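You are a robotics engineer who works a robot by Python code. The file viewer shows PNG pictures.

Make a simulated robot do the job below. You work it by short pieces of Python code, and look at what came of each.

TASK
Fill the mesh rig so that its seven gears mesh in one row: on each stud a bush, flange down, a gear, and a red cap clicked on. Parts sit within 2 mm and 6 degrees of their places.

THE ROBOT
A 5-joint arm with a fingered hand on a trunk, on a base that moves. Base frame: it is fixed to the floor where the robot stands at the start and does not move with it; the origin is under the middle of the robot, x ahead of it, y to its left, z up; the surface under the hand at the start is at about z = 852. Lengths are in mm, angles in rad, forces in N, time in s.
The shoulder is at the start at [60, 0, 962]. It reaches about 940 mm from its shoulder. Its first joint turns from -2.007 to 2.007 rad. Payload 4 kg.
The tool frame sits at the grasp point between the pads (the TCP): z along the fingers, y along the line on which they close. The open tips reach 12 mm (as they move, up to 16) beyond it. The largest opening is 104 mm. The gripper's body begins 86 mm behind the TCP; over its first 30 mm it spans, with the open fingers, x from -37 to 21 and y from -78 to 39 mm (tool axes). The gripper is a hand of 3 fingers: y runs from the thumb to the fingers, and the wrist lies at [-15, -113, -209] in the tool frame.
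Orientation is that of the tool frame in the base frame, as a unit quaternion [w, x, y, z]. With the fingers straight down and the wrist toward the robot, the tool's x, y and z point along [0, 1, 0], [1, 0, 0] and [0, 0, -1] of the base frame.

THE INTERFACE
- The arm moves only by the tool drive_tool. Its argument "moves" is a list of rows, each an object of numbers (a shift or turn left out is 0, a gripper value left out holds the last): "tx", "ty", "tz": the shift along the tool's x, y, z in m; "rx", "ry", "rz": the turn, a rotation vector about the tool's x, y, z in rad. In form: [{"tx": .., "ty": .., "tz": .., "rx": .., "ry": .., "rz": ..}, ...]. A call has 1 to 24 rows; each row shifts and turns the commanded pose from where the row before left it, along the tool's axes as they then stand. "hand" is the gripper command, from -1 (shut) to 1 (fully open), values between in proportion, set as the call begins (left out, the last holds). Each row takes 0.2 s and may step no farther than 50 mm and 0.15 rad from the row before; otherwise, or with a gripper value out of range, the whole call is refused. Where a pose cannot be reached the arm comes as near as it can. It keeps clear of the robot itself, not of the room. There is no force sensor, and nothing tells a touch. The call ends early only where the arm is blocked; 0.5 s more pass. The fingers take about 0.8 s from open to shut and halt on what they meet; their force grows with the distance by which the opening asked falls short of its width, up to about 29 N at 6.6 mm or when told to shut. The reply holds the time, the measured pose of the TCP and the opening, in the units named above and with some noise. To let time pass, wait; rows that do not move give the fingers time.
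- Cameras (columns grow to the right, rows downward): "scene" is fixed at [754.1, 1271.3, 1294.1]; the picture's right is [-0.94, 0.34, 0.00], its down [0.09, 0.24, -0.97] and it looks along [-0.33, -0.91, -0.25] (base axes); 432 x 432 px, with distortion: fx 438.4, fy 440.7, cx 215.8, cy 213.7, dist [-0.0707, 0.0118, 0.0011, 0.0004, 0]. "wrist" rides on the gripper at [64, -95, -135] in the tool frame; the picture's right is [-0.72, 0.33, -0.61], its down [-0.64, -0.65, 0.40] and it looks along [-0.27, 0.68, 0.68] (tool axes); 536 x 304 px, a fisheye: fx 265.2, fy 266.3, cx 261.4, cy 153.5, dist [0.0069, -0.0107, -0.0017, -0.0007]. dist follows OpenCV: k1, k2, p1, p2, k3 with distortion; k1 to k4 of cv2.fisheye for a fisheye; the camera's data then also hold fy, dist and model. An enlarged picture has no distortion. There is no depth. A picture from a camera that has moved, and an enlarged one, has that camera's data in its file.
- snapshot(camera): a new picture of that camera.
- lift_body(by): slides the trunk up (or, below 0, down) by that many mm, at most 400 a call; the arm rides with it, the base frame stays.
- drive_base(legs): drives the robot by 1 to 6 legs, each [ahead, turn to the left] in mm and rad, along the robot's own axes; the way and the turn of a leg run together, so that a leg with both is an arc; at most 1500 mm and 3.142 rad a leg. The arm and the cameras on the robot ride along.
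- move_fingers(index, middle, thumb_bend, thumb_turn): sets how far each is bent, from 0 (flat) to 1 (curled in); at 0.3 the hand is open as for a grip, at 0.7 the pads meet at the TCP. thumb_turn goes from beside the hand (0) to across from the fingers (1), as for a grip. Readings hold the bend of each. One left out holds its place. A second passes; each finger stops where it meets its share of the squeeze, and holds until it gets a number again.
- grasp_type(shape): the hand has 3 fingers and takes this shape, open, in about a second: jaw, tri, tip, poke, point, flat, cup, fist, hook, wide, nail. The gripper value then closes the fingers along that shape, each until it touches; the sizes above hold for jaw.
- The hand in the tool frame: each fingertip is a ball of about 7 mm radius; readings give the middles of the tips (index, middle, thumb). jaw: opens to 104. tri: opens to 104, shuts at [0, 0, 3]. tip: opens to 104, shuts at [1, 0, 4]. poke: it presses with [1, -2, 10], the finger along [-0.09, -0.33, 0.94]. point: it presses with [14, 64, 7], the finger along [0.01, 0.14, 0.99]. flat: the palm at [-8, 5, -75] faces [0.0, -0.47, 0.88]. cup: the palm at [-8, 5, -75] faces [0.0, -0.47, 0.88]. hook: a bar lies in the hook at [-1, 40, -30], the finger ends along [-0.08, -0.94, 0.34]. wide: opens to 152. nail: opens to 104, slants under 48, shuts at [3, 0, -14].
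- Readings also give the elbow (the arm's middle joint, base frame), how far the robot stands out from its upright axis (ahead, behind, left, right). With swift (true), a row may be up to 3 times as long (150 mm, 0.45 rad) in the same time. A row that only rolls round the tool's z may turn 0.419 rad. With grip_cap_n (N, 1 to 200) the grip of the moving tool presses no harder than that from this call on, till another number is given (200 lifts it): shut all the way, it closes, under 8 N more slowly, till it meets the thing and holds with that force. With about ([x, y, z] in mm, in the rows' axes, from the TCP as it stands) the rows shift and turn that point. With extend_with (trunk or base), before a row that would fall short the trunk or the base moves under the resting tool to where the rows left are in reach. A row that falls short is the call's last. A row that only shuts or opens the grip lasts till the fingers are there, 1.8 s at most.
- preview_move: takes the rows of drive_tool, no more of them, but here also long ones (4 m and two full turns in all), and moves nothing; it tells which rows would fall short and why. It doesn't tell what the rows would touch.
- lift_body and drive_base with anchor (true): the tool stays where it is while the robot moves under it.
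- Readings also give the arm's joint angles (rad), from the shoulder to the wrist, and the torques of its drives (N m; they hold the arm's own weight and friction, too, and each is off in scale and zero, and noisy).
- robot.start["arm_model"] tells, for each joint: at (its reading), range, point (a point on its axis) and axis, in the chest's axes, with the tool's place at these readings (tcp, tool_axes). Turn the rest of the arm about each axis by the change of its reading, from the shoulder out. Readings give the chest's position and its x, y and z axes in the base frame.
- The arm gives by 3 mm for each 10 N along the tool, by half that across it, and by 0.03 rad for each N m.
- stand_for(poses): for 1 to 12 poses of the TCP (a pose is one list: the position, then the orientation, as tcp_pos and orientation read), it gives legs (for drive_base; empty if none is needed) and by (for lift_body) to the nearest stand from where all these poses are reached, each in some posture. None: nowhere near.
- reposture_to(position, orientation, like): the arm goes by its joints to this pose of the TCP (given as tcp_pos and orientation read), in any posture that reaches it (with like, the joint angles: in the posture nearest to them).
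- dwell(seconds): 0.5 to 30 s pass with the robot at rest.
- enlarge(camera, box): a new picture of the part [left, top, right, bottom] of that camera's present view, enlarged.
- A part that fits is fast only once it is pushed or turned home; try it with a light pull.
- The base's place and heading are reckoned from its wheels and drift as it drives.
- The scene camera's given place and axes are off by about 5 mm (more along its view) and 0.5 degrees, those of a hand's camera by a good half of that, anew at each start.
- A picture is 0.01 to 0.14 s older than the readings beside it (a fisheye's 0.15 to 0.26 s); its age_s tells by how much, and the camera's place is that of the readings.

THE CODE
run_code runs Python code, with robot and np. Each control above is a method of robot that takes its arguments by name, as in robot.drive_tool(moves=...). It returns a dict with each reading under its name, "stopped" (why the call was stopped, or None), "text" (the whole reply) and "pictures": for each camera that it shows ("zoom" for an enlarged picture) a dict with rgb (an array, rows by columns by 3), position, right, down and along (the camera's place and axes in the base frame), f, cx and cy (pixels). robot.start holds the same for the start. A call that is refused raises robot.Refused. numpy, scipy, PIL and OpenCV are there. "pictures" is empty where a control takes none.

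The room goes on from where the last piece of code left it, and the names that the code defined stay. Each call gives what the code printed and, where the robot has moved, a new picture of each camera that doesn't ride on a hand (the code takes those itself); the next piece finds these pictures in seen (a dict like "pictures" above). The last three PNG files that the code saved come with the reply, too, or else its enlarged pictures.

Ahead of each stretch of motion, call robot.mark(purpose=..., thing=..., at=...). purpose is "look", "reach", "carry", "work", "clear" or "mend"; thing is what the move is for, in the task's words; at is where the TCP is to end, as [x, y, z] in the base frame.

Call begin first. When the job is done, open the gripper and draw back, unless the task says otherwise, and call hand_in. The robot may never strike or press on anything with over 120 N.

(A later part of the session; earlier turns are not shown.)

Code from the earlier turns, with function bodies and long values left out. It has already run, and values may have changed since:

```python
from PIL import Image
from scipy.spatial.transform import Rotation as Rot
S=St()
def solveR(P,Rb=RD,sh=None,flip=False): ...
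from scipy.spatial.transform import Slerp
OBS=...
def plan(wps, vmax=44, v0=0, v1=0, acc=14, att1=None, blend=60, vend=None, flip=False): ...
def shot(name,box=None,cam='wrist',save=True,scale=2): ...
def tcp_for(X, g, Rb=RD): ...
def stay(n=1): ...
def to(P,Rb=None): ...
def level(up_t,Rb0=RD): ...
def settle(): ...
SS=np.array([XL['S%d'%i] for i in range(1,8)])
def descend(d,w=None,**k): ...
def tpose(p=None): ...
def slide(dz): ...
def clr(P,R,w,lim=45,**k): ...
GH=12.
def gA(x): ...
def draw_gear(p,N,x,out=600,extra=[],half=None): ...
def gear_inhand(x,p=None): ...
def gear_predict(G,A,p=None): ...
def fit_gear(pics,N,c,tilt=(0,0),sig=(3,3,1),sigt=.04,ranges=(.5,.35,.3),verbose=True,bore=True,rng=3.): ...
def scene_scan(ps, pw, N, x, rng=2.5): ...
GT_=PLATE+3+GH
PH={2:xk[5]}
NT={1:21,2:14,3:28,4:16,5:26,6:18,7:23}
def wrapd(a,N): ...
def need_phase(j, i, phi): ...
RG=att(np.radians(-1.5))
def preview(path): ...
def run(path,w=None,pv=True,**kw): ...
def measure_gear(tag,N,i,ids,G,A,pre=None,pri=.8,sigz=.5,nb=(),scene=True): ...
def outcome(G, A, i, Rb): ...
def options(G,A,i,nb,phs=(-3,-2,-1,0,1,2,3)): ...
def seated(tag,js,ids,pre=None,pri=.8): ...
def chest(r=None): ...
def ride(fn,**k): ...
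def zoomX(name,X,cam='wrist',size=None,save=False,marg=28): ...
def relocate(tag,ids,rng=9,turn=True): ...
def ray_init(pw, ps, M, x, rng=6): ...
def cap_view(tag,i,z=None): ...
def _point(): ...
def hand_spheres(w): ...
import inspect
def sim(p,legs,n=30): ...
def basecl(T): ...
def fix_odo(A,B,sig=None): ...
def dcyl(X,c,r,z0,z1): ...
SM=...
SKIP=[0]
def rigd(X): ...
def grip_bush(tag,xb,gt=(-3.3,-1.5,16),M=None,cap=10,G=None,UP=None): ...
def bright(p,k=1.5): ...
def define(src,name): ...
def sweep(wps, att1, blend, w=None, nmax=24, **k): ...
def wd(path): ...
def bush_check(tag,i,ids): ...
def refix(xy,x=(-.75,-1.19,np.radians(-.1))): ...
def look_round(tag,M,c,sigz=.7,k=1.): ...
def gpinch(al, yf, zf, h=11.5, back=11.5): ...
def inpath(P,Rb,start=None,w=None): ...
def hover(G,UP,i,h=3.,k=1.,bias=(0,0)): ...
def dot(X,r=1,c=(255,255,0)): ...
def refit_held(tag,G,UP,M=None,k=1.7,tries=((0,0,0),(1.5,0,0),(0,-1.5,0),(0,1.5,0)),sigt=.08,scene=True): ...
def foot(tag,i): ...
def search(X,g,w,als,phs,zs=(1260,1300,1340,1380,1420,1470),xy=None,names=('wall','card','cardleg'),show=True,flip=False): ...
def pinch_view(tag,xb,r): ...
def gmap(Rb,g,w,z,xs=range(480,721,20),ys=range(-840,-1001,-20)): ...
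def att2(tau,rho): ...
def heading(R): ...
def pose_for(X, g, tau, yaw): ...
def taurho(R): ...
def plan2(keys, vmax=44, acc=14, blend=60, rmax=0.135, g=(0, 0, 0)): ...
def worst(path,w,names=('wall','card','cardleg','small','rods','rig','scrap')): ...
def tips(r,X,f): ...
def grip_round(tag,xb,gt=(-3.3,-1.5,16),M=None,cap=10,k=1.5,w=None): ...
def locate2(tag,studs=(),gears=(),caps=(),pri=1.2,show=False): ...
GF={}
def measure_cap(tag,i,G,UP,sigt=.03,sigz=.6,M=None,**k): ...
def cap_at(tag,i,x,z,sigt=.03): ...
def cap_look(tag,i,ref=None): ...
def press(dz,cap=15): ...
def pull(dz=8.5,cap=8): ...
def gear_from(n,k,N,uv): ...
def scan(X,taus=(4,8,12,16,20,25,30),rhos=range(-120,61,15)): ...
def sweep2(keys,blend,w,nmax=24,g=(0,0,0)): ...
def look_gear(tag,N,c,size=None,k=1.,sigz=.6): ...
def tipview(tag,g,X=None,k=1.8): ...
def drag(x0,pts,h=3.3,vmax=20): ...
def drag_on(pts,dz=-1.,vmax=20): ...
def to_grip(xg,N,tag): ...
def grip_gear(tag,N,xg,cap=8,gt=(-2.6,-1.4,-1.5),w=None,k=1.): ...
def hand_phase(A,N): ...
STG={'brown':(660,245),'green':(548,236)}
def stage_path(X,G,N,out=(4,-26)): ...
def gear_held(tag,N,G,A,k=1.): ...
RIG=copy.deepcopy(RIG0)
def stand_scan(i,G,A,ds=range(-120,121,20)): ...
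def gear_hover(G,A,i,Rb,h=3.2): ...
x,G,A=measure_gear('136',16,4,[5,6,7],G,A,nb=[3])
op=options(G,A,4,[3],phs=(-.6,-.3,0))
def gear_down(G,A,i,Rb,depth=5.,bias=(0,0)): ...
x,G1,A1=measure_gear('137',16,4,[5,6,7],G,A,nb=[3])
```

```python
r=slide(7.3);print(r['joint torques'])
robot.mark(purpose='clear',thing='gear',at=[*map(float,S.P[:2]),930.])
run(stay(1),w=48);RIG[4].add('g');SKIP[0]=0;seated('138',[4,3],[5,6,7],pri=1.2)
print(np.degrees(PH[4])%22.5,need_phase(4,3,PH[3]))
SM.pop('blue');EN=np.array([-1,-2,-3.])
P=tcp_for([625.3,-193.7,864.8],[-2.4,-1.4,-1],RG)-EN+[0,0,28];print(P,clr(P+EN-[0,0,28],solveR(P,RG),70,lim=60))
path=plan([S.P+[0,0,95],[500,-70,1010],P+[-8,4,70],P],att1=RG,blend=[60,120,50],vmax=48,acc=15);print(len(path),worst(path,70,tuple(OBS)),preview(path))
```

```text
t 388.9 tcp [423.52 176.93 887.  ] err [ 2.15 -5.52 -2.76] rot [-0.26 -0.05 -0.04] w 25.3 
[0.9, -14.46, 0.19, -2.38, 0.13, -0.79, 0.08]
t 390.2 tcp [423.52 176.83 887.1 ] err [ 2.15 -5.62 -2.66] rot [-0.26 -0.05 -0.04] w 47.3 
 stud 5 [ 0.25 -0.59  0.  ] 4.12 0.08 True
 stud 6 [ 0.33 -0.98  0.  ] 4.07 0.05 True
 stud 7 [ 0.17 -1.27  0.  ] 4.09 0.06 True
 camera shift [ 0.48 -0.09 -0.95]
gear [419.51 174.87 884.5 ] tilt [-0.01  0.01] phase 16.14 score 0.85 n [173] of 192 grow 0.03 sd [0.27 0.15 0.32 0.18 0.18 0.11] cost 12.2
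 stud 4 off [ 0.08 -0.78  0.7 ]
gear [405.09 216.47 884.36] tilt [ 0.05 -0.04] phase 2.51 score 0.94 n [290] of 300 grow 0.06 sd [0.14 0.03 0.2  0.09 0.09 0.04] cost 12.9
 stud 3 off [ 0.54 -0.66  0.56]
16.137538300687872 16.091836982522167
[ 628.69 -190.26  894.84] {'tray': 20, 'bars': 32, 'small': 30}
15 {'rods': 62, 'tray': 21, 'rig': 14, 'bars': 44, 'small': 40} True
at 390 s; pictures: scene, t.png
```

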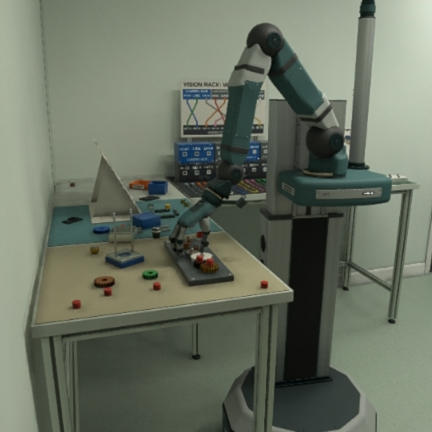

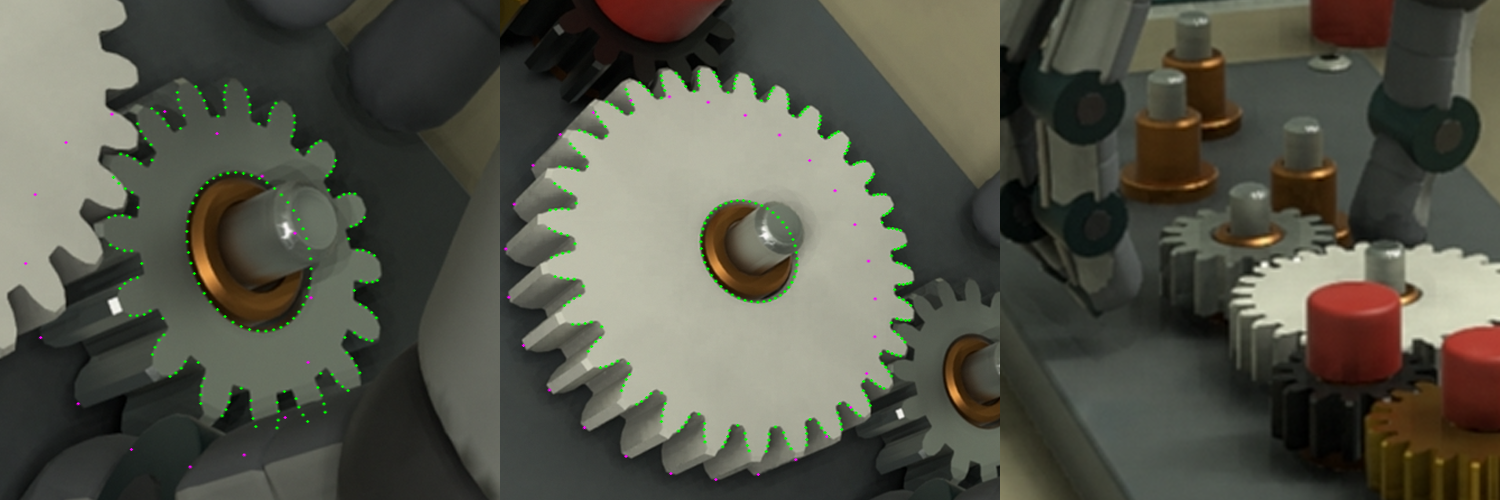

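```python
robot.mark(purpose='reach',thing='gear',at=[*map(float,P[:2]),864.])
run(path,w=70);settle();shot('w139');xg=look_gear('139',26,[625.3,-193.7,864.8]);print('phase in hand',hand_phase(gear_inhand(xg)[1],26))
```

```text
t 393.7 tcp [ 627.4  -194.14  891.6 ] err [-1.29 -3.88 -3.24] rot [-0.25  0.05 -0.35] w 71.3 
t 394.2 tcp [ 627.39 -193.84  891.3 ] err [-1.3  -3.58 -3.54] rot [ 0.    0.07 -0.35] w 71.3 
gear [ 624.28 -196.64  864.81] tilt [ 0.01 -0.02] phase 5.34 score 0.69 n [215] of 282 grow 0.08 sd [0.1  0.18 0.28 0.08 0.09 0.04] cost 15.7
rel [-1.22 -4.18 26.4 ]
phase in hand 6.19
at 394 s; pictures: scene, w139.png, t.png
```

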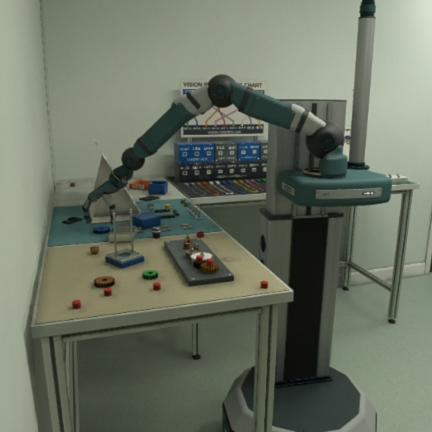

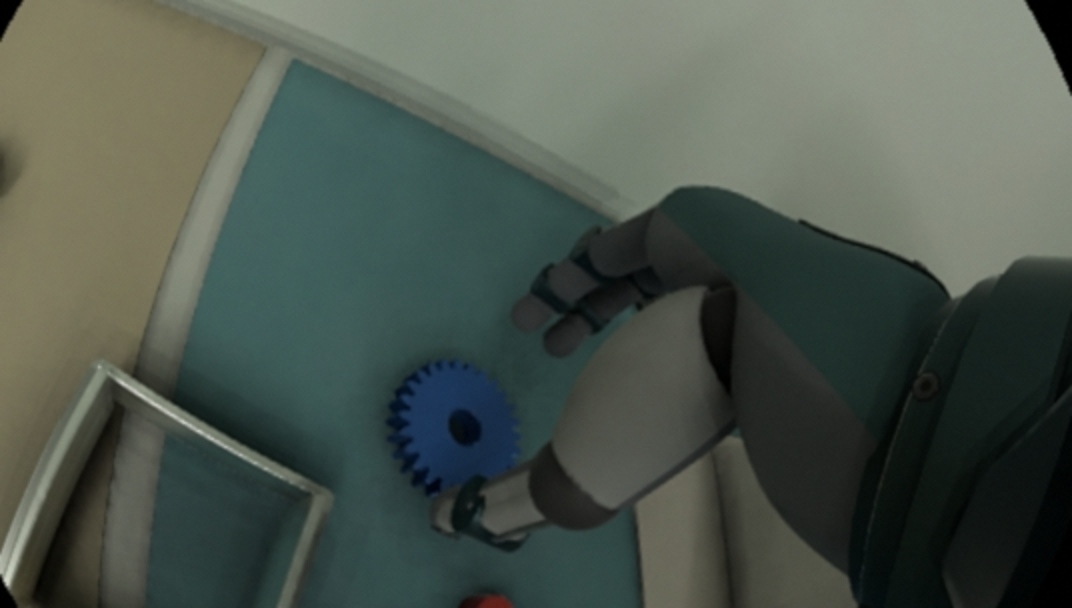

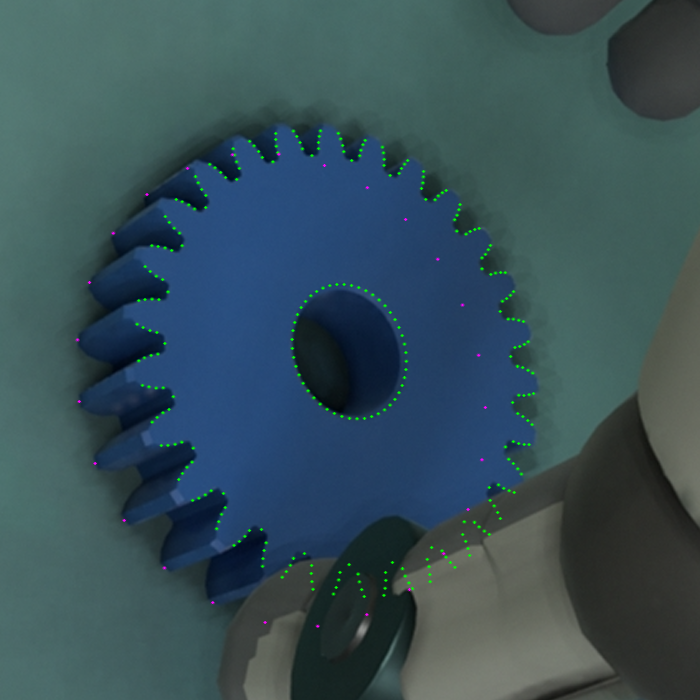

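```python
x,G,A=grip_gear('140',26,xg,gt=(-2.4,-1.8,-1.5));o=stand_scan(5,G,A,range(-40,121,20))
```

```text
[ -0.9    1.73 -27.96]
t 395.4 tcp [ 626.52 -194.77  864.2 ] err [-1.27 -6.23 -2.68] rot [ 0.    0.07 -0.44] w 71.3 
t 396.9 tcp [ 626.53 -194.97  864.3 ] err [-1.27 -6.43 -2.58] rot [ 0.    0.07 -0.44] w 49.9 
[0.54, 0.53, 0.47, 1.0] [[6.1, 28.1, 3.4], [-10.7, 29.0, 4.5], [1.0, -37.4, 2.4]]
gear [ 622.73 -196.16  864.58] tilt [-0.19  0.12] phase 3.98 score 0.61 n [189] of 282 grow 0.05 sd [0.13 0.22 0.29 0.14 0.14 0.06] cost 15.5
in hand [-2.44 -4.52 -0.72] [ 0.    0.03 -1.  ] turned -1.3662952835626392 phase in hand 4.76
-40: err 2.0 yaw 4.2 | -20: err -0.7 yaw 1.5 | 0: err -3.4 yaw -1.3 | 20: err -6.2 yaw -4.1 | 40: err 4.8 yaw -6.9 | 60: err 2.0 yaw -9.7 | 80: err -0.9 yaw -12.6 | 100: err -3.7 yaw -15.4 | 120: err -6.6 yaw -18.3
at 397 s; pictures: scene, t.png
```

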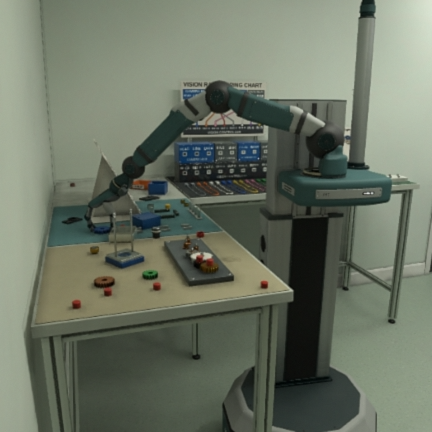

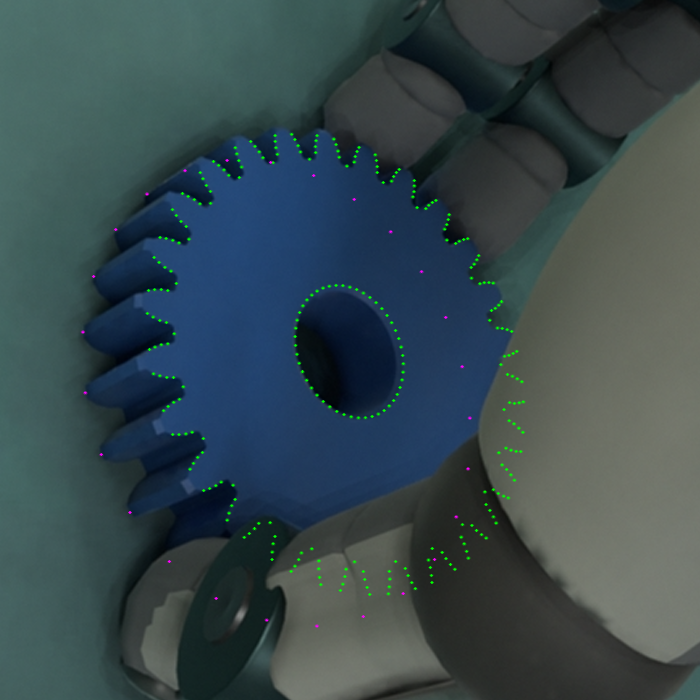

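```python
ER=np.array([1,-3.5,-3.2]);SKIP[0]=5;P=tcp_for([SS[4,0]+4,SS[4,1]+24,950.],G,RG)-ER
path=plan([S.P+[-4,2,90],[470,-20,1000],P+[10,-20,20],P],blend=[60,120,25],vmax=48,acc=15);print(len(path),wd(path),worst(path,54,tuple(OBS)))
robot.mark(purpose='carry',thing='gear',at=[*map(float,SS[4,:2]+[4,2]),886.])
run(path);settle();x,G,A=gear_held('141',26,G,A);o=stand_scan(5,G,A,range(-50,101,10))
```

```text
14 298 {'rods': 79, 'tray': 19, 'rig': 50, 'bars': 41, 'small': 37}
t 400.2 tcp [405.8  164.18 949.5 ] err [ 1.47 -6.12 -3.09] rot [-0.42 -0.06 -0.03] w 47.0 
t 400.7 tcp [405.7  164.08 949.4 ] err [ 1.37 -6.22 -3.19] rot [-0.34  0.03 -0.03] w 47.0 
gear [401.13 161.61 949.64] tilt [ 0.52 -0.52] phase 7.39 score 0.57 n [174] of 282 grow 0.05 sd [0.23 0.13 0.31 0.16 0.15 0.07] cost 15.8
in hand [-2.67 -4.8  -0.93] [-0.02  0.02 -1.  ] phase 4.92
-50: err 5.0 yaw 7.0 | -40: err 3.7 yaw 5.7 | -30: err 2.3 yaw 4.3 | -20: err 1.0 yaw 3.0 | -10: err -0.4 yaw 1.6 | 0: err -1.8 yaw 0.2 | 10: err -3.1 yaw -1.2 | 20: err -4.5 yaw -2.6 | 30: err -6.0 yaw -4.0 | 40: err 6.5 yaw -5.4 | 50: err 5.0 yaw -6.8 | 60: err 3.6 yaw -8.2 | 70: err 2.2 yaw -9.7 | 80: err 0.8 yaw -11.1 | 90: err -0.7 yaw -12.5 | 100: err -2.1 yaw -13.9
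at 401 s; pictures: scene, t.png
```

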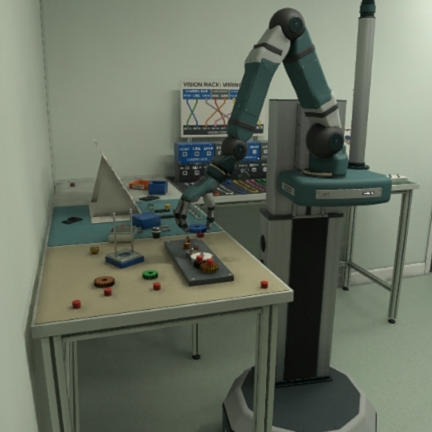

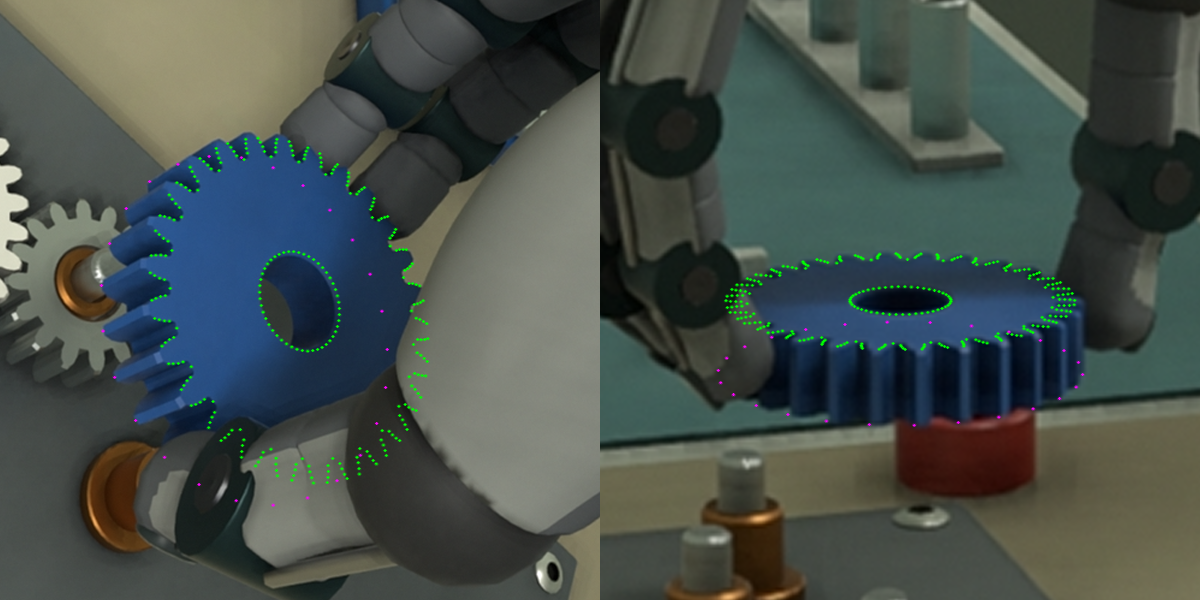

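```python
op=options(G,A,5,[4],phs=(-1.3,));Rb=op[-1.3];Pn,t,a=outcome(G,A,5,Rb);P=Pn+[0,-2,13.5]
path=plan([P+[0,0,12],P],att1=Rb,blend=10,acc=11);print(len(path),worst(path,54));run(path);settle()
x,G,A=measure_gear('142',26,5,[4,6,7],G,A,nb=[4],pri=1.2)
```

```text
lean -1.3 tilt 1.3 mesh [np.float64(0.1)]
4 {'rig': 20}
t 402.0 tcp [399.82 143.79 911.  ] err [-0.28 -3.3  -2.63] rot [-0.07  0.06 -0.51] w 47.0 
t 402.5 tcp [399.81 143.89 910.6 ] err [-0.28 -3.2  -3.03] rot [-0.07  0.06 -0.51] w 46.8 
 stud 4 [-0.06 -0.17  0.  ] 4.0 0.07 True
 stud 6 [-0.86  1.14  0.  ] 5.23 0.23 False
 stud 7 [0.29 0.66 0.  ] 3.96 0.08 True
 camera shift [-0.92  0.39  1.08]
gear [396.24 140.41 910.61] tilt [-0.83  0.36] phase 7.28 score 0.56 n [174] of 282 grow 0.07 sd [0.21 0.13 0.28 0.14 0.14 0.06] cost 11.1
scene scan: lower by -0.5 [0.2  0.25 0.31 0.38 0.47 0.52 0.5  0.43 0.36 0.26 0.18 0.13 0.11 0.1 ]
in hand [-1.9  -5.21 -1.44] [-0.02  0.02 -1.  ] turned 0.75 offset of bottom [-1.11  0.31  5.84]
mesh error to 4 0.38 deg
at 402 s; pictures: scene, t.png
```

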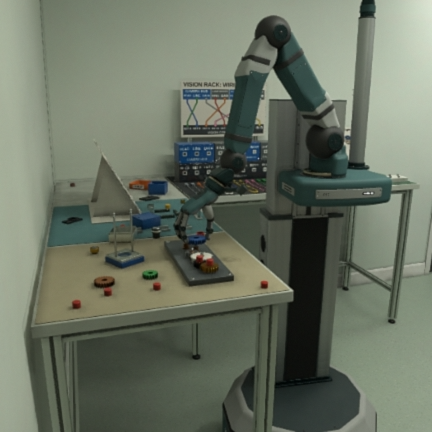

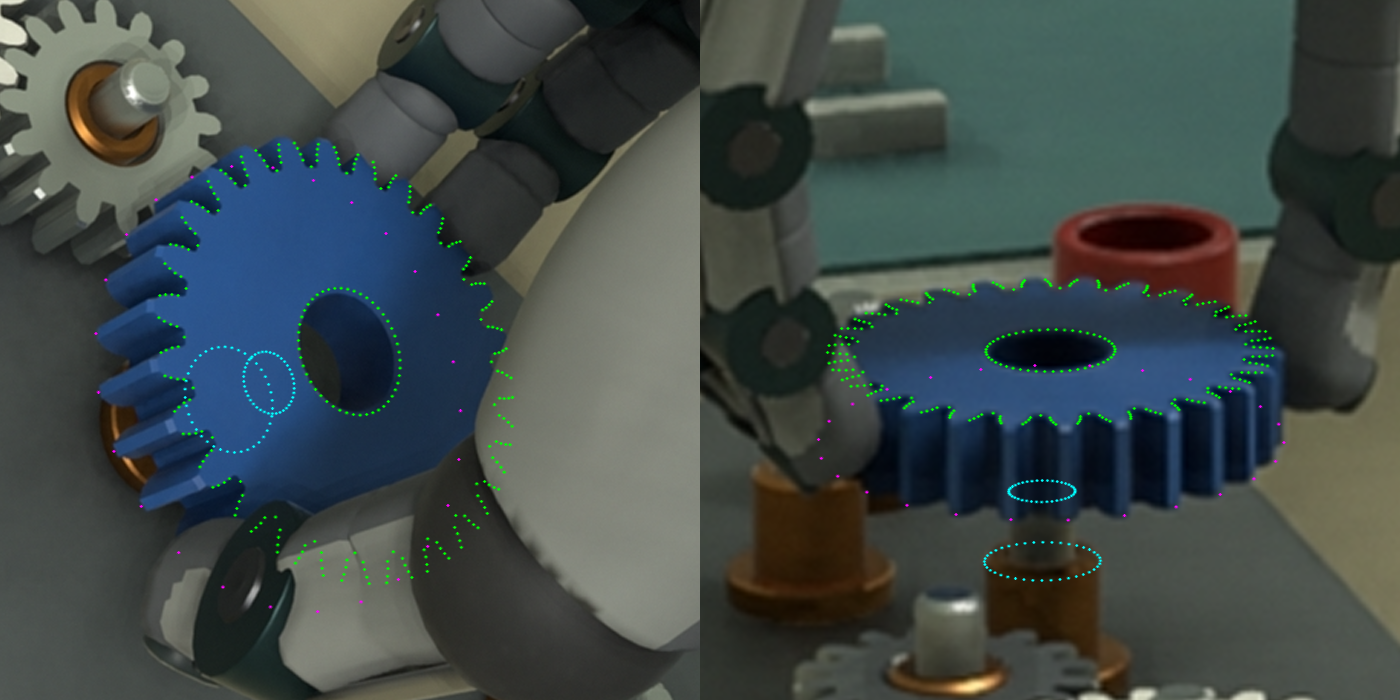

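```python
op=options(G,A,5,[4],phs=(-.8,-.6));gear_hover(G,A,5,op[-.6])
def measure_gear2(tag,N,i,G,A,nb,studs,gears=(),caps=()):
    locate2(tag,studs=studs,gears=gears,caps=caps)
    for j in gears: PH[j]=GF[j][5]
    p=shot('w'+tag+'b',[200-N+14,150-N+14,310+N-14,260+N-14],save=False);c,t,ph=gear_predict(G,A)
    x=fit_gear([p],N,c,t,sig=(3,3,.5));s=zoomX('s'+tag,SS[i-1]+[0,0,10],'scene');x=scene_scan(s,p,N,x,rng=2.)
    g,a=gear_inhand(x);print('in hand',g,a[:,2],'turned',round(wrapd(np.degrees(x[5]-ph),N),2),'offset of bottom',x[:3]-gA(x)[:,2]*GH-SS[i-1],'mesh error',round(wrapd(np.degrees(x[5])-need_phase(i,nb,PH[nb]),N),2))
    Image.fromarray(np.hstack([draw_gear(q,N,x,700,[(SS[i-1],4),(SS[i-1]-[0,0,8.9],7)],half=N+16) for q in(p,s)])).save('t.png');return x,g,a
src=inspect.getsource(locate2).replace('X=np.r_[SS[i-1,:2],GT_]','X=np.r_[SS[i-1,:2],GT_+.4]').replace("x[:3],.25));GF","x[:3],.5));GF");define(src,'locate2')
x,G,A=measure_gear2('143',26,5,G,A,4,studs=[3,4,7],gears=[3,4],caps=[1,2])
```

```text
lean -0.8 tilt 0.8 mesh [np.float64(0.29)]
lean -0.6 tilt 0.6 mesh [np.float64(0.01)]
t 403.5 tcp [401.98 141.65 900.8 ] err [ 0.83 -5.05 -2.26] rot [-0.27 -0.04 -0.62] w 46.8 
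t 404.0 tcp [401.78 141.65 900.9 ] err [ 0.63 -5.06 -2.16] rot [-0.27 -0.04 -0.62] w 46.8 
gear [405.81 216.95 884.2 ] tilt [ 0.02 -0.02] phase 2.56 score 0.94 n [287] of 300 grow 0.07 sd [0.02 0.02 0.01 0.05 0.05 0.03] cost 16.8
gear [420.4  175.23 884.2 ] tilt [-0.   -0.01] phase 16.16 score 0.76 n [163] of 192 grow 0.03 sd [0.03 0.02 0.01 0.06 0.05 0.08] cost 10.8
 camera shift [-1.14  0.05  0.75] [('stud', 4, 0.18), ('stud', 7, 0.14), ('gear', 3, 0.54), ('gear', 4, 0.59), ('cap', 1, 0.2), ('cap', 2, 0.57)]
gear [397.67 139.91 900.85] tilt [-0.59 -0.34] phase 6.65 score 0.56 n [176] of 282 grow 0.04 sd [0.21 0.14 0.28 0.15 0.14 0.06] cost 13.0
scene scan: lower by 0.4 [0.17 0.17 0.17 0.2  0.25 0.3  0.37 0.48 0.52 0.48 0.42 0.34 0.24 0.13]
in hand [-2.13 -4.75 -0.8 ] [-0.02  0.02 -1.  ] turned -0.13 offset of bottom [ 1.16 -0.61 -4.82] mesh error -0.23
at 404 s; pictures: scene, t.png
```

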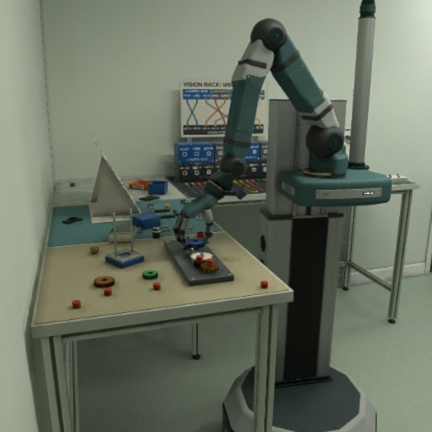

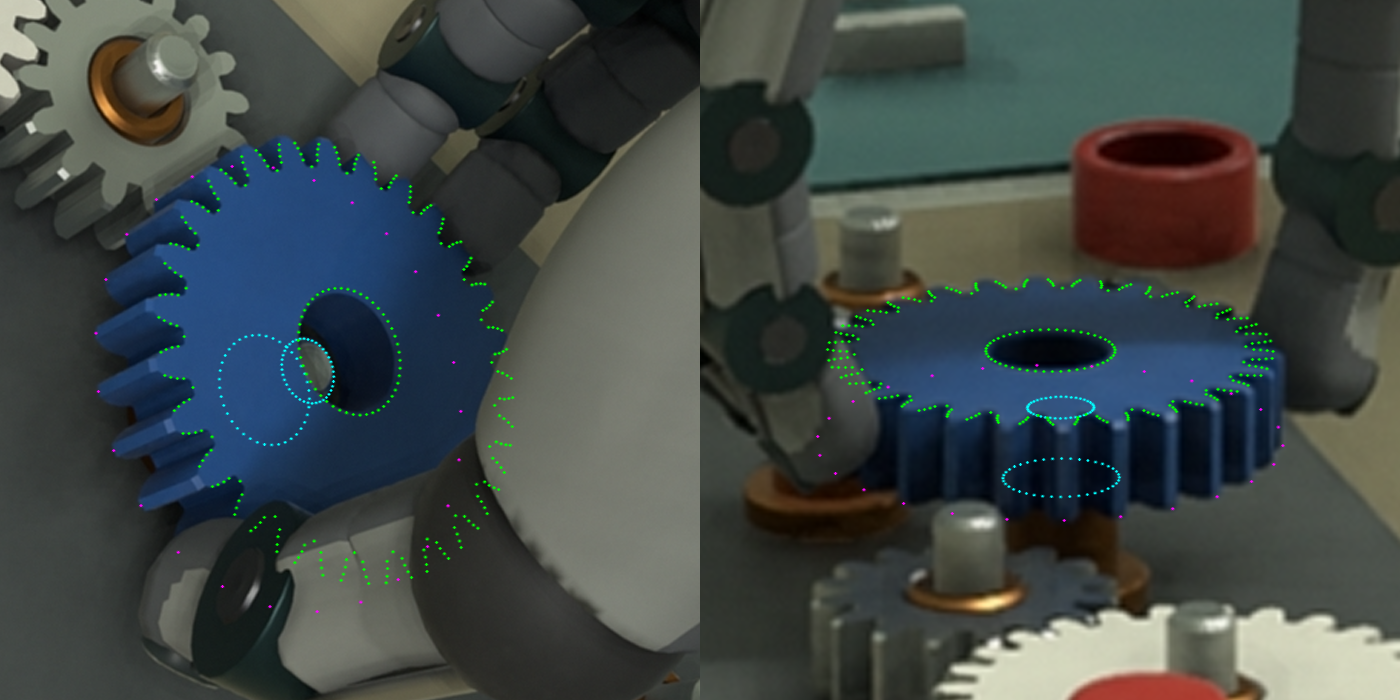

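```python
print(S.r['joint torques']);gear_down(G,A,5,S.Rb,bias=(.3,-.1));settle()
x,G1,A1=measure_gear2('144',26,5,G,A,4,studs=[3,4,7],gears=[3,4],caps=[1,2]);print('slip',G1-G)
```

```text
[0.3, -13.87, 0.15, -1.54, 0.16, -0.65, 0.14]
t 405.6 tcp [401.24 143.13 892.2 ] err [ 0.95 -4.09 -2.71] rot [-0.11 -0.04 -0.68] w 46.8 
[0.43, -13.81, 0.0, -1.68, 0.18, -0.66, 0.13]
t 406.1 tcp [401.34 143.13 892.  ] err [ 1.05 -4.09 -2.91] rot [-0.11 -0.04 -0.68] w 46.7 
gear [406.26 214.97 884.2 ] tilt [ 0.01 -0.07] phase 2.56 score 0.94 n [286] of 300 grow 0.12 sd [0.02 0.02 0.01 0.05 0.05 0.03] cost 17.7
gear [420.79 173.34 884.2 ] tilt [-0.   -0.02] phase 15.45 score 0.83 n [166] of 192 grow 0.06 sd [0.03 0.02 0.01 0.05 0.05 0.08] cost 14.6
 camera shift [-1.05  1.98 -0.06] [('stud', 4, 0.07), ('stud', 7, 0.09), ('gear', 3, 0.52), ('gear', 4, 0.33), ('cap', 1, 0.19), ('cap', 2, 0.64)]
gear [396.67 141.01 891.96] tilt [-0.63 -0.35] phase 6.7 score 0.61 n [190] of 282 grow 0.05 sd [0.2  0.13 0.26 0.13 0.13 0.06] cost 13.0
scene scan: lower by 0.1 [0.1  0.09 0.11 0.15 0.2  0.25 0.35 0.39 0.36 0.3  0.25 0.16 0.08 0.06]
in hand [-2.04 -4.85 -0.98] [-0.02  0.02 -1.  ] turned -0.01 offset of bottom [ -0.07   0.65 -13.41] mesh error -0.62
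slip [ 0.08 -0.1  -0.19]
at 406 s; pictures: scene, t.png
```

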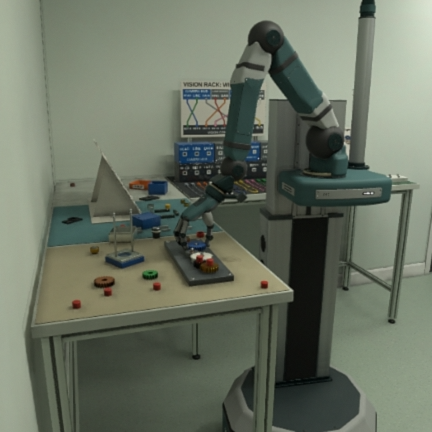

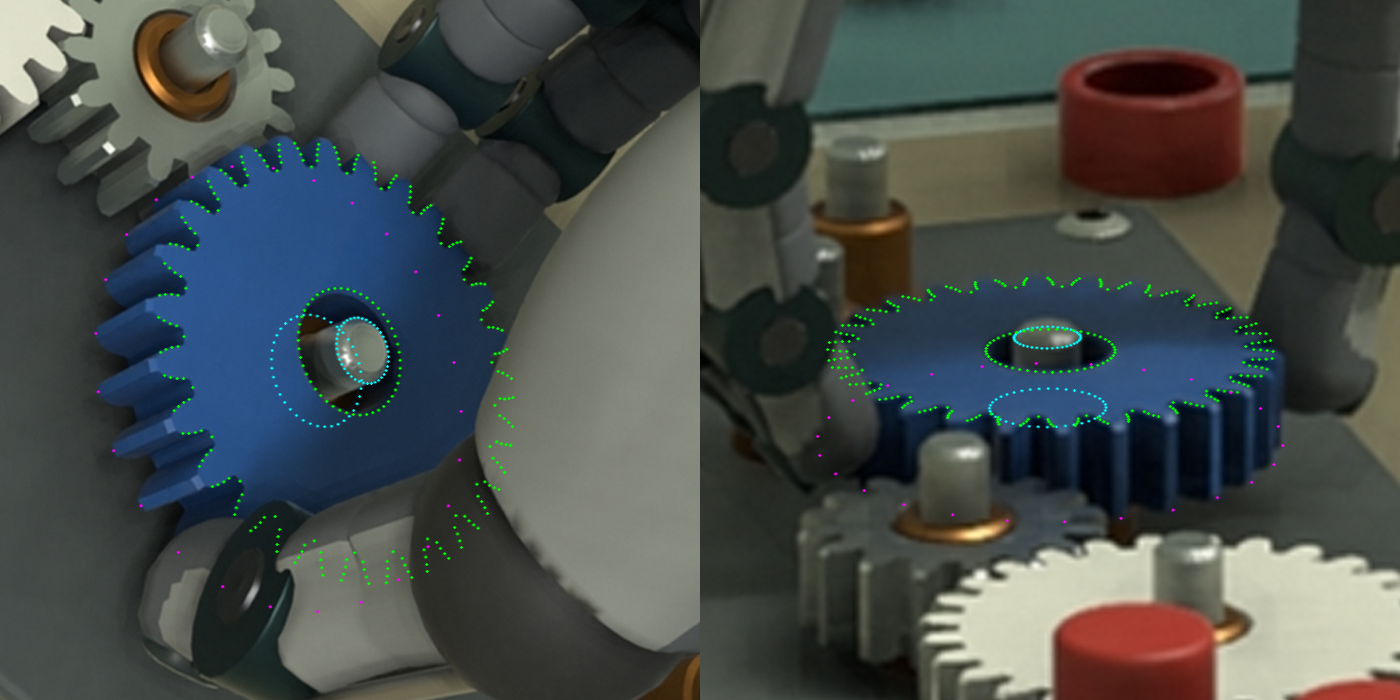

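```python
r=slide(6.5);print(r['joint torques'])
robot.mark(purpose='clear',thing='gear',at=[*map(float,S.P[:2]),930.])
run(stay(1),w=68);RIG[5].add('g');SKIP[0]=0
def seated2(tag,j,studs,gears,caps=()):
    locate2(tag,studs=studs,gears=gears,caps=caps);ims=[]
    for k in gears: PH[k]=GF[k][5]
    N=NT[j];X=[*SS[j-1,:2],GT_];p=zoomX('w%sg%d'%(tag,j),X,size=int(60+2.4*N));x=fit_gear([p],N,X,sig=(1,1,1.),sigt=.03,rng=1.5);PH[j]=x[5];print(' stud',j,'off',x[:3]-X,'mesh',round(wrapd(np.degrees(x[5])-need_phase(j,j-1,PH[j-1]),N),2))
    s=zoomX('s'+tag,SS[j-1],'scene');Image.fromarray(np.hstack([draw_gear(p,N,x,700,half=N+10),draw_gear(s,N,np.r_[X,0,0,x[5]],700,half=N+16)])).save('t.png')
seated2('145',5,[3,4,7],[3,4],[1,2])
SM.pop('green');P=tcp_for(STG['green'][:3],[-2.4,-1.8,-1],RG)-np.array([0,-5,-3.])+[0,0,26]
path=plan([S.P+[0,0,62],P+[-14,-8,48],P],att1=RG,blend=[40,40],vmax=48,acc=15);print(len(path),worst(path,68,tuple(OBS)),clr(P+[0,-5,-29],path[-1][1],56,lim=60))
```

```text
t 406.8 tcp [400.71 144.02 885.1 ] err [ 0.42 -3.2  -3.31] rot [-0.11 -0.2  -0.68] w 47.2 
[0.64, -13.35, -0.08, -1.55, 0.15, -0.73, 0.13]
t 408.0 tcp [400.71 144.02 885.2 ] err [ 0.42 -3.2  -3.21] rot [-0.03 -0.12 -0.68] w 68.5 
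gear [404.08 216.   884.2 ] tilt [ 0.01 -0.02] phase 2.63 score 0.93 n [286] of 300 grow 0.07 sd [0.02 0.02 0.01 0.05 0.05 0.03] cost 15.4
gear [418.8  174.68 884.2 ] tilt [ 0. -0.] phase 15.87 score 0.89 n [182] of 192 grow 0.04 sd [0.02 0.02 0.01 0.05 0.05 0.07] cost 10.8
 camera shift [0.5  0.93 0.46] [('stud', 7, 0.04), ('gear', 3, 0.35), ('gear', 4, 0.24), ('cap', 1, 0.12), ('cap', 2, 0.21)]
gear [396.55 140.63 884.68] tilt [-0.07 -0.01] phase 6.08 score 0.63 n [204] of 282 grow 0.04 sd [0.2  0.13 0.26 0.12 0.12 0.05] cost 12.7
 stud 5 off [-0.34  0.44  0.88] mesh -0.98
8 {'rig': 8, 'small': 45} {'small': 35}
at 408 s; pictures: scene, t.png
```

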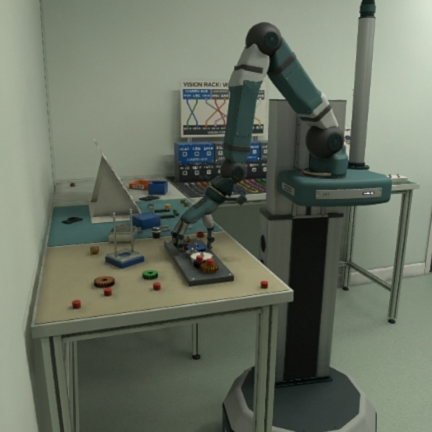

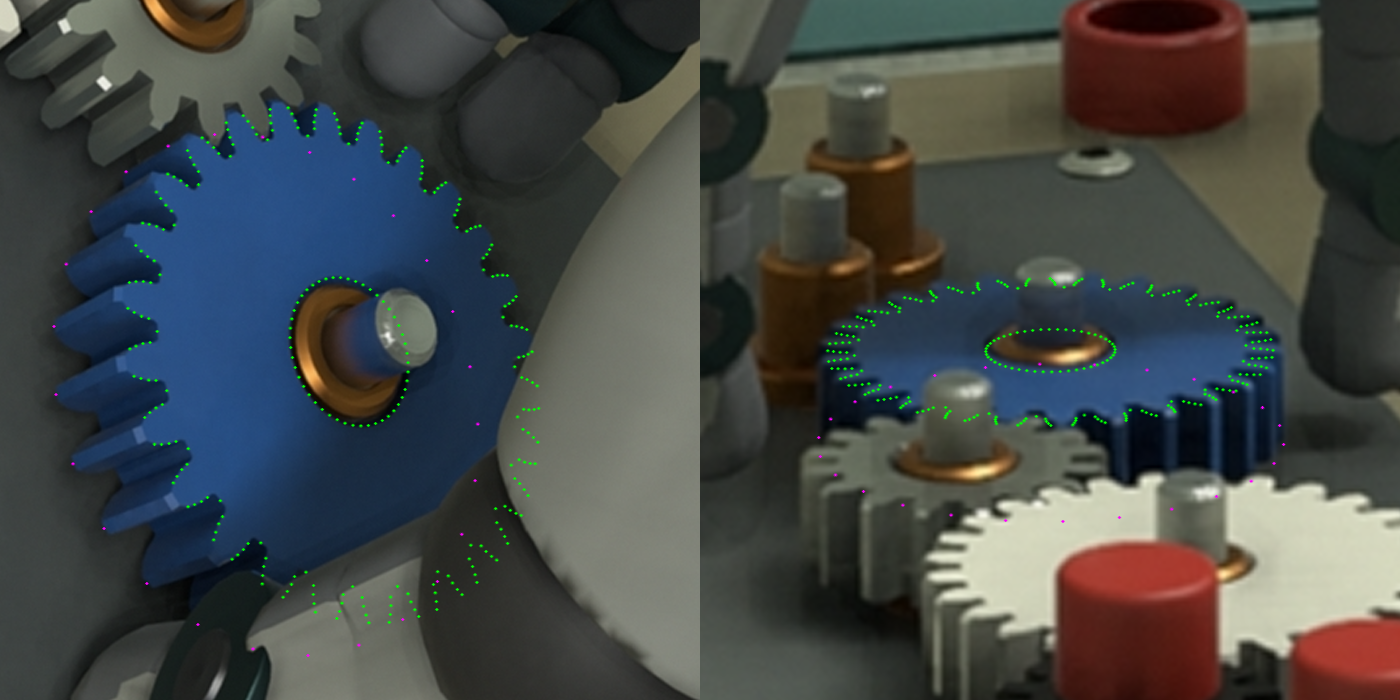

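```python
robot.mark(purpose='reach',thing='gear',at=[*map(float,P[:2]),864.])
run(path);settle();xg=look_gear('146',18,STG['green'][:3]);print('phase in hand',hand_phase(gear_inhand(xg)[1],18))
assert np.linalg.norm(xg[:2]-STG['green'][:2])<5
def grip_gear(tag,N,xg,cap=8,gt=(-2.6,-1.4,-1.5),w=None,k=1.):
    P,R=tpose();d=xg[:3]-(P+R@np.array(gt));print(d);descend(d,w)
    r=run(stay(1),w=0,grip_cap_n=cap);S.w=2*N-2;ft=np.array(r['fingertips']);print(r['bend'],r['fingertips']);y0=((ft[0,1]+ft[1,1])/2+ft[2,1])/2
    shot('w'+tag,save=False);p=bright(shot('w'+tag+'b',[200-N+14,150-N+14,310+N-14,260+N-14],save=False),k);P,R=tpose(p)
    x=fit_gear([p],N,P+R@[-2.5,y0,-.7],sig=(3,3,1.));G,A=gear_inhand(x,p);print('in hand',G,A[:,2],'turned',wrapd(np.degrees(x[5]-xg[5]),N),'phase in hand',hand_phase(A,N))
    Image.fromarray(draw_gear(p,N,x,700,half=N+14)).save('t.png');return x,G,A
x,G,A=grip_gear('147',18,xg,gt=(-2.4,-2.2,-1.8),w=56);o=stand_scan(6,G,A,range(-220,1,20))
```

```text
t 410.0 tcp [552.08 239.17 888.4 ] err [ 1.44 -5.2  -4.34] rot [-0.02  0.12 -0.5 ] w 68.2 
t 410.5 tcp [553.15 240.3  887.  ] err [ 2.5  -4.06 -5.74] rot [-0.03  0.12 -0.42] w 68.2 
gear [549.42 235.54 864.37] tilt [0.03 0.03] phase 8.55 score 0.86 n [198] of 210 grow 0.02 sd [0.23 0.11 0.33 0.1  0.1  0.07] cost 14.8
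rel [-1.58 -4.34 21.52]
phase in hand 19.54
[ -1.67   0.54 -23.37]
t 411.7 tcp [550.5  238.72 866.3 ] err [ 1.52 -6.19 -3.07] rot [ 0.05  0.21 -0.51] w 54.9 
t 413.0 tcp [550.5  238.72 866.4 ] err [ 1.52 -6.19 -2.97] rot [ 0.05  0.21 -0.51] w 33.3 
[0.59, 0.59, 0.56, 1.0] [[5.8, 20.6, 4.6], [-10.8, 21.6, 2.6], [0.3, -26.9, 3.5]]
gear [548.2  235.92 865.15] tilt [-0.15  0.08] phase 10.83 score 0.62 n [162] of 210 grow 0.02 sd [0.32 0.14 0.39 0.2  0.21 0.1 ] cost 15.1
in hand [-2.08 -4.01 -0.55] [ 0.    0.03 -1.  ] turned 2.2816793814795258 phase in hand 1.71
-220: err 2.4 yaw 19.6 | -200: err 0.4 yaw 17.6 | -180: err -1.7 yaw 15.5 | -160: err -3.9 yaw 13.3 | -140: err -6.2 yaw 11.0 | -120: err -8.5 yaw 8.6 | -100: err 9.0 yaw 6.2 | -80: err 6.5 yaw 3.7 | -60: err 4.0 yaw 1.2 | -40: err 1.4 yaw -1.4 | -20: err -1.2 yaw -4.0 | 0: err -3.9 yaw -6.7
at 413 s; pictures: scene, t.png
```

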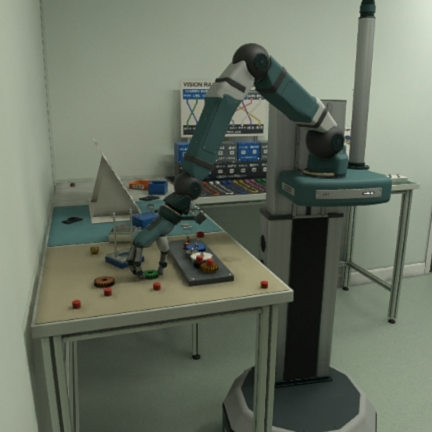

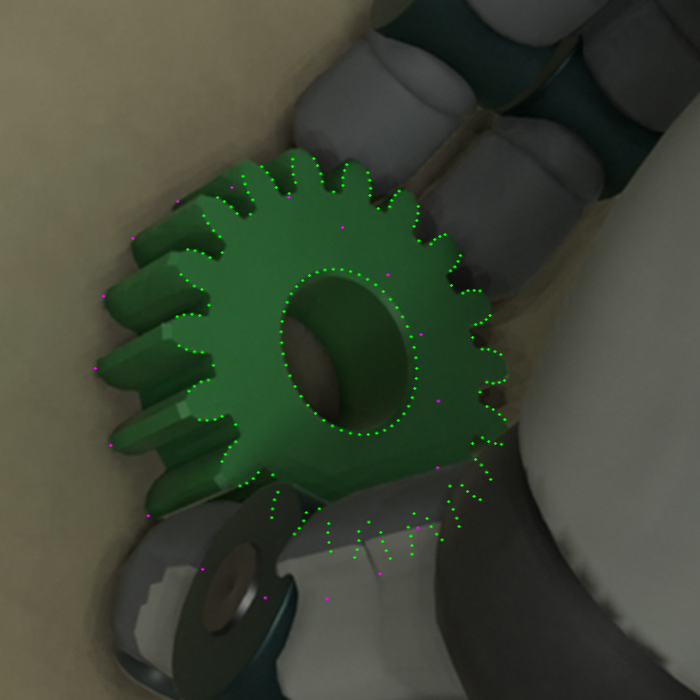

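```python
SKIP[0]=6;ER=np.array([.5,-3.5,-3.]);P=tcp_for([SS[5,0]+10,SS[5,1]+50,950.],G,RG)-ER
path=plan([S.P+[-3,-2,78],P],blend=60,vmax=44,acc=14);print(len(path),wd(path),worst(path,38,tuple(OBS)))
robot.mark(purpose='carry',thing='gear',at=[*map(float,SS[5,:2]+[4,2]),886.])
run(path);settle();print(S.r['fingertips']);x,G,A=gear_held('148',18,G,A);o=stand_scan(6,G,A,range(-220,1,20))
```

```text
8 321 {'rig': 46, 'small': 47}
t 415.2 tcp [428.33 150.26 949.  ] err [ 0.35 -5.27 -3.55] rot [-0.22 -0.21 -0.21] w 32.5 
t 415.7 tcp [428.44 150.06 949.  ] err [ 0.45 -5.47 -3.55] rot [-0.3  -0.13 -0.21] w 32.4 
[[5.8, 20.6, 4.6], [-10.6, 21.4, 2.4], [1.3, -25.9, 3.0]]
gear [426.54 148.51 949.46] tilt [-0.07 -0.67] phase 6.37 score 0.57 n [140] of 210 grow 0.04 sd [0.29 0.18 0.38 0.2  0.21 0.1 ] cost 10.8
in hand [-1.81 -3.08 -0.62] [-0.    0.02 -1.  ] phase 5.95
-220: err 7.1 yaw 20.1 | -200: err 5.1 yaw 18.0 | -180: err 2.9 yaw 15.9 | -160: err 0.7 yaw 13.7 | -140: err -1.5 yaw 11.4 | -120: err -3.9 yaw 9.1 | -100: err -6.3 yaw 6.7 | -80: err -8.8 yaw 4.2 | -60: err 8.7 yaw 1.6 | -40: err 6.1 yaw -1.0 | -20: err 3.4 yaw -3.6 | 0: err 0.8 yaw -6.3
at 416 s; pictures: scene, t.png
```

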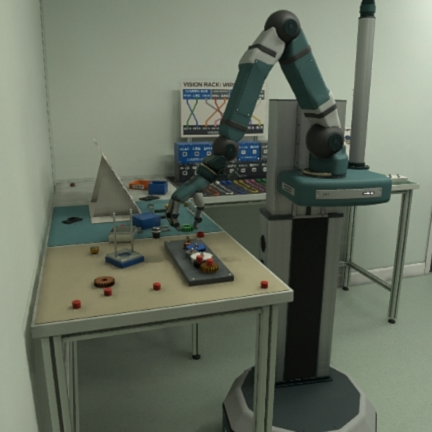

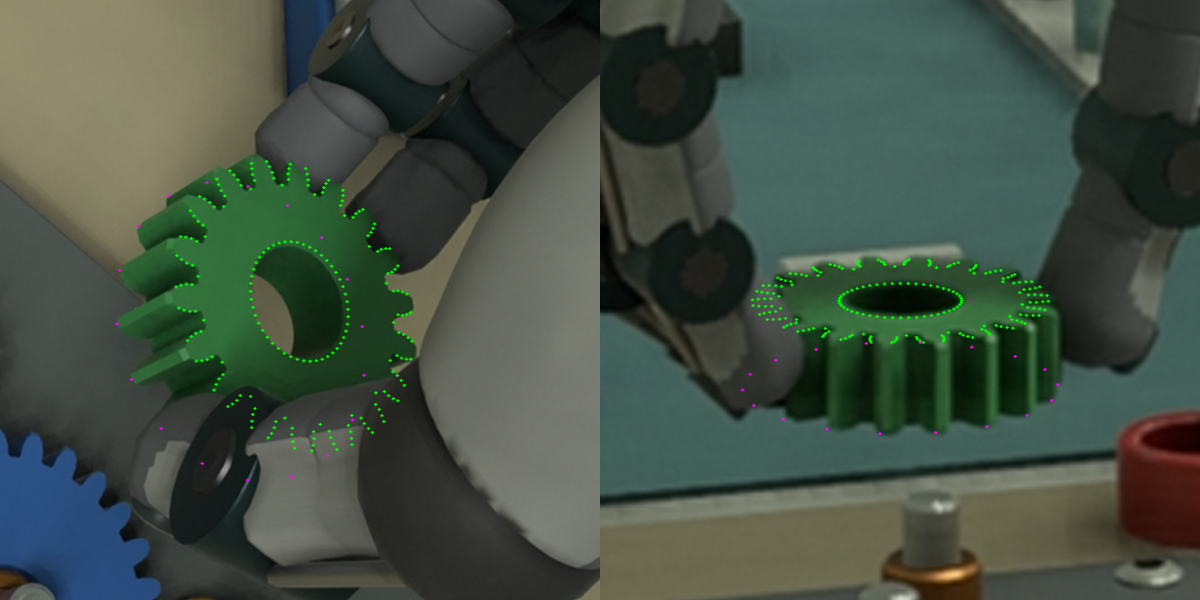

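```python
c0,A0=chest();p0=(c0[0],c0[1],np.arctan2(A0[1,0],A0[0,0]));print(basecl(sim(p0,[[-140,0]])))
r=ride(robot.drive_base,legs=[[-140,0]])
Rb=level(A[:,2],RG);P=tcp_for([*SS[5,:2],913.],G,Rb)-np.array([.5,-5.5,-3.])
path=plan([P+[0,-4,30],P],att1=Rb,blend=22,acc=12);print(len(path),worst(path,38,tuple(OBS)));run(path);settle()
relocate('149',[3,4,5,7],rng=6,turn=False)
x,G,A=measure_gear2('149m',18,6,G,A,5,studs=[3,4,5,7],gears=[3,4,5],caps=[1,2])
```

```text
[123. 289. 284.]
t 417.6 tcp [402.84   8.42 949.4 ] err [-0.81 -6.45 -2.45] rot [-0.3  -0.13 -0.22] w 32.1 
base [-30.4, -57.9, 1.363] shoulder (array([ -35.92,   -5.3 , 1169.4 ]), np.float64(1.3958903716309896))
6 {'rig': 22}
t 419.2 tcp [415.63 100.95 913.5 ] err [-1.   -6.89 -1.93] rot [-0.37 -0.15 -0.25] w 32.1 
t 419.7 tcp [415.42 101.14 913.6 ] err [-1.2  -6.7  -1.83] rot [-0.37 -0.15 -0.32] w 32.1 
 coarse [-0.5 -1.5  0. ] 0.61
 stud 3 [-2.61 -2.38  0.  ] 4.28 0.2 False
 stud 4 [ 0.22 -0.9   0.  ] 4.02 0.06 True
 stud 5 [ 0.1  -1.06  0.  ] 4.04 0.02 True
 stud 7 [ 0.02 -1.79  0.  ] 4.03 0.04 True
 fix [0.7 1.1] 0.0065655479537861825 z -1.217136015346681 cost 2.3
odo [-25.92  10.1 ] 1.7502094628628015
gear [406.04 217.43 884.2 ] tilt [ 0.02 -0.02] phase 2.49 score 0.93 n [210] of 300 grow 0.19 sd [0.02 0.02 0.01 0.05 0.05 0.04] cost 21.9
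gear [420.83 175.59 884.2 ] tilt [ 0.01 -0.01] phase 15.77 score 0.9 n [179] of 192 grow 0.11 sd [0.02 0.02 0.01 0.06 0.06 0.07] cost 17.4
gear [397.78 140.27 884.2 ] tilt [ 0.01 -0.03] phase 5.97 score 0.91 n [264] of 282 grow 0.14 sd [0.02 0.02 0.01 0.05 0.05 0.03] cost 23.1
 camera shift [-0.28  0.06 -0.73] [('stud', 4, 0.18), ('stud', 5, 0.17), ('stud', 7, 0.2), ('gear', 3, 0.63), ('gear', 4, 0.5), ('gear', 5, 0.23), ('cap', 1, 0.3), ('cap', 2, 0.52)]
gear [412.98 100.75 913.18] tilt [-0.45  0.04] phase 19.21 score 0.59 n [145] of 210 grow 0.03 sd [0.29 0.11 0.35 0.21 0.21 0.1 ] cost 10.9
scene scan: lower by 0.6 [0.03 0.05 0.06 0.09 0.11 0.16 0.24 0.34 0.42 0.44 0.4  0.32 0.24 0.17]
in hand [-2.44 -2.62 -0.19] [ 0.    0.02 -1.  ] turned 1.06 offset of bottom [-1.    0.51  7.31] mesh error 0.15
at 420 s; pictures: scene, t2.png, t.png
```

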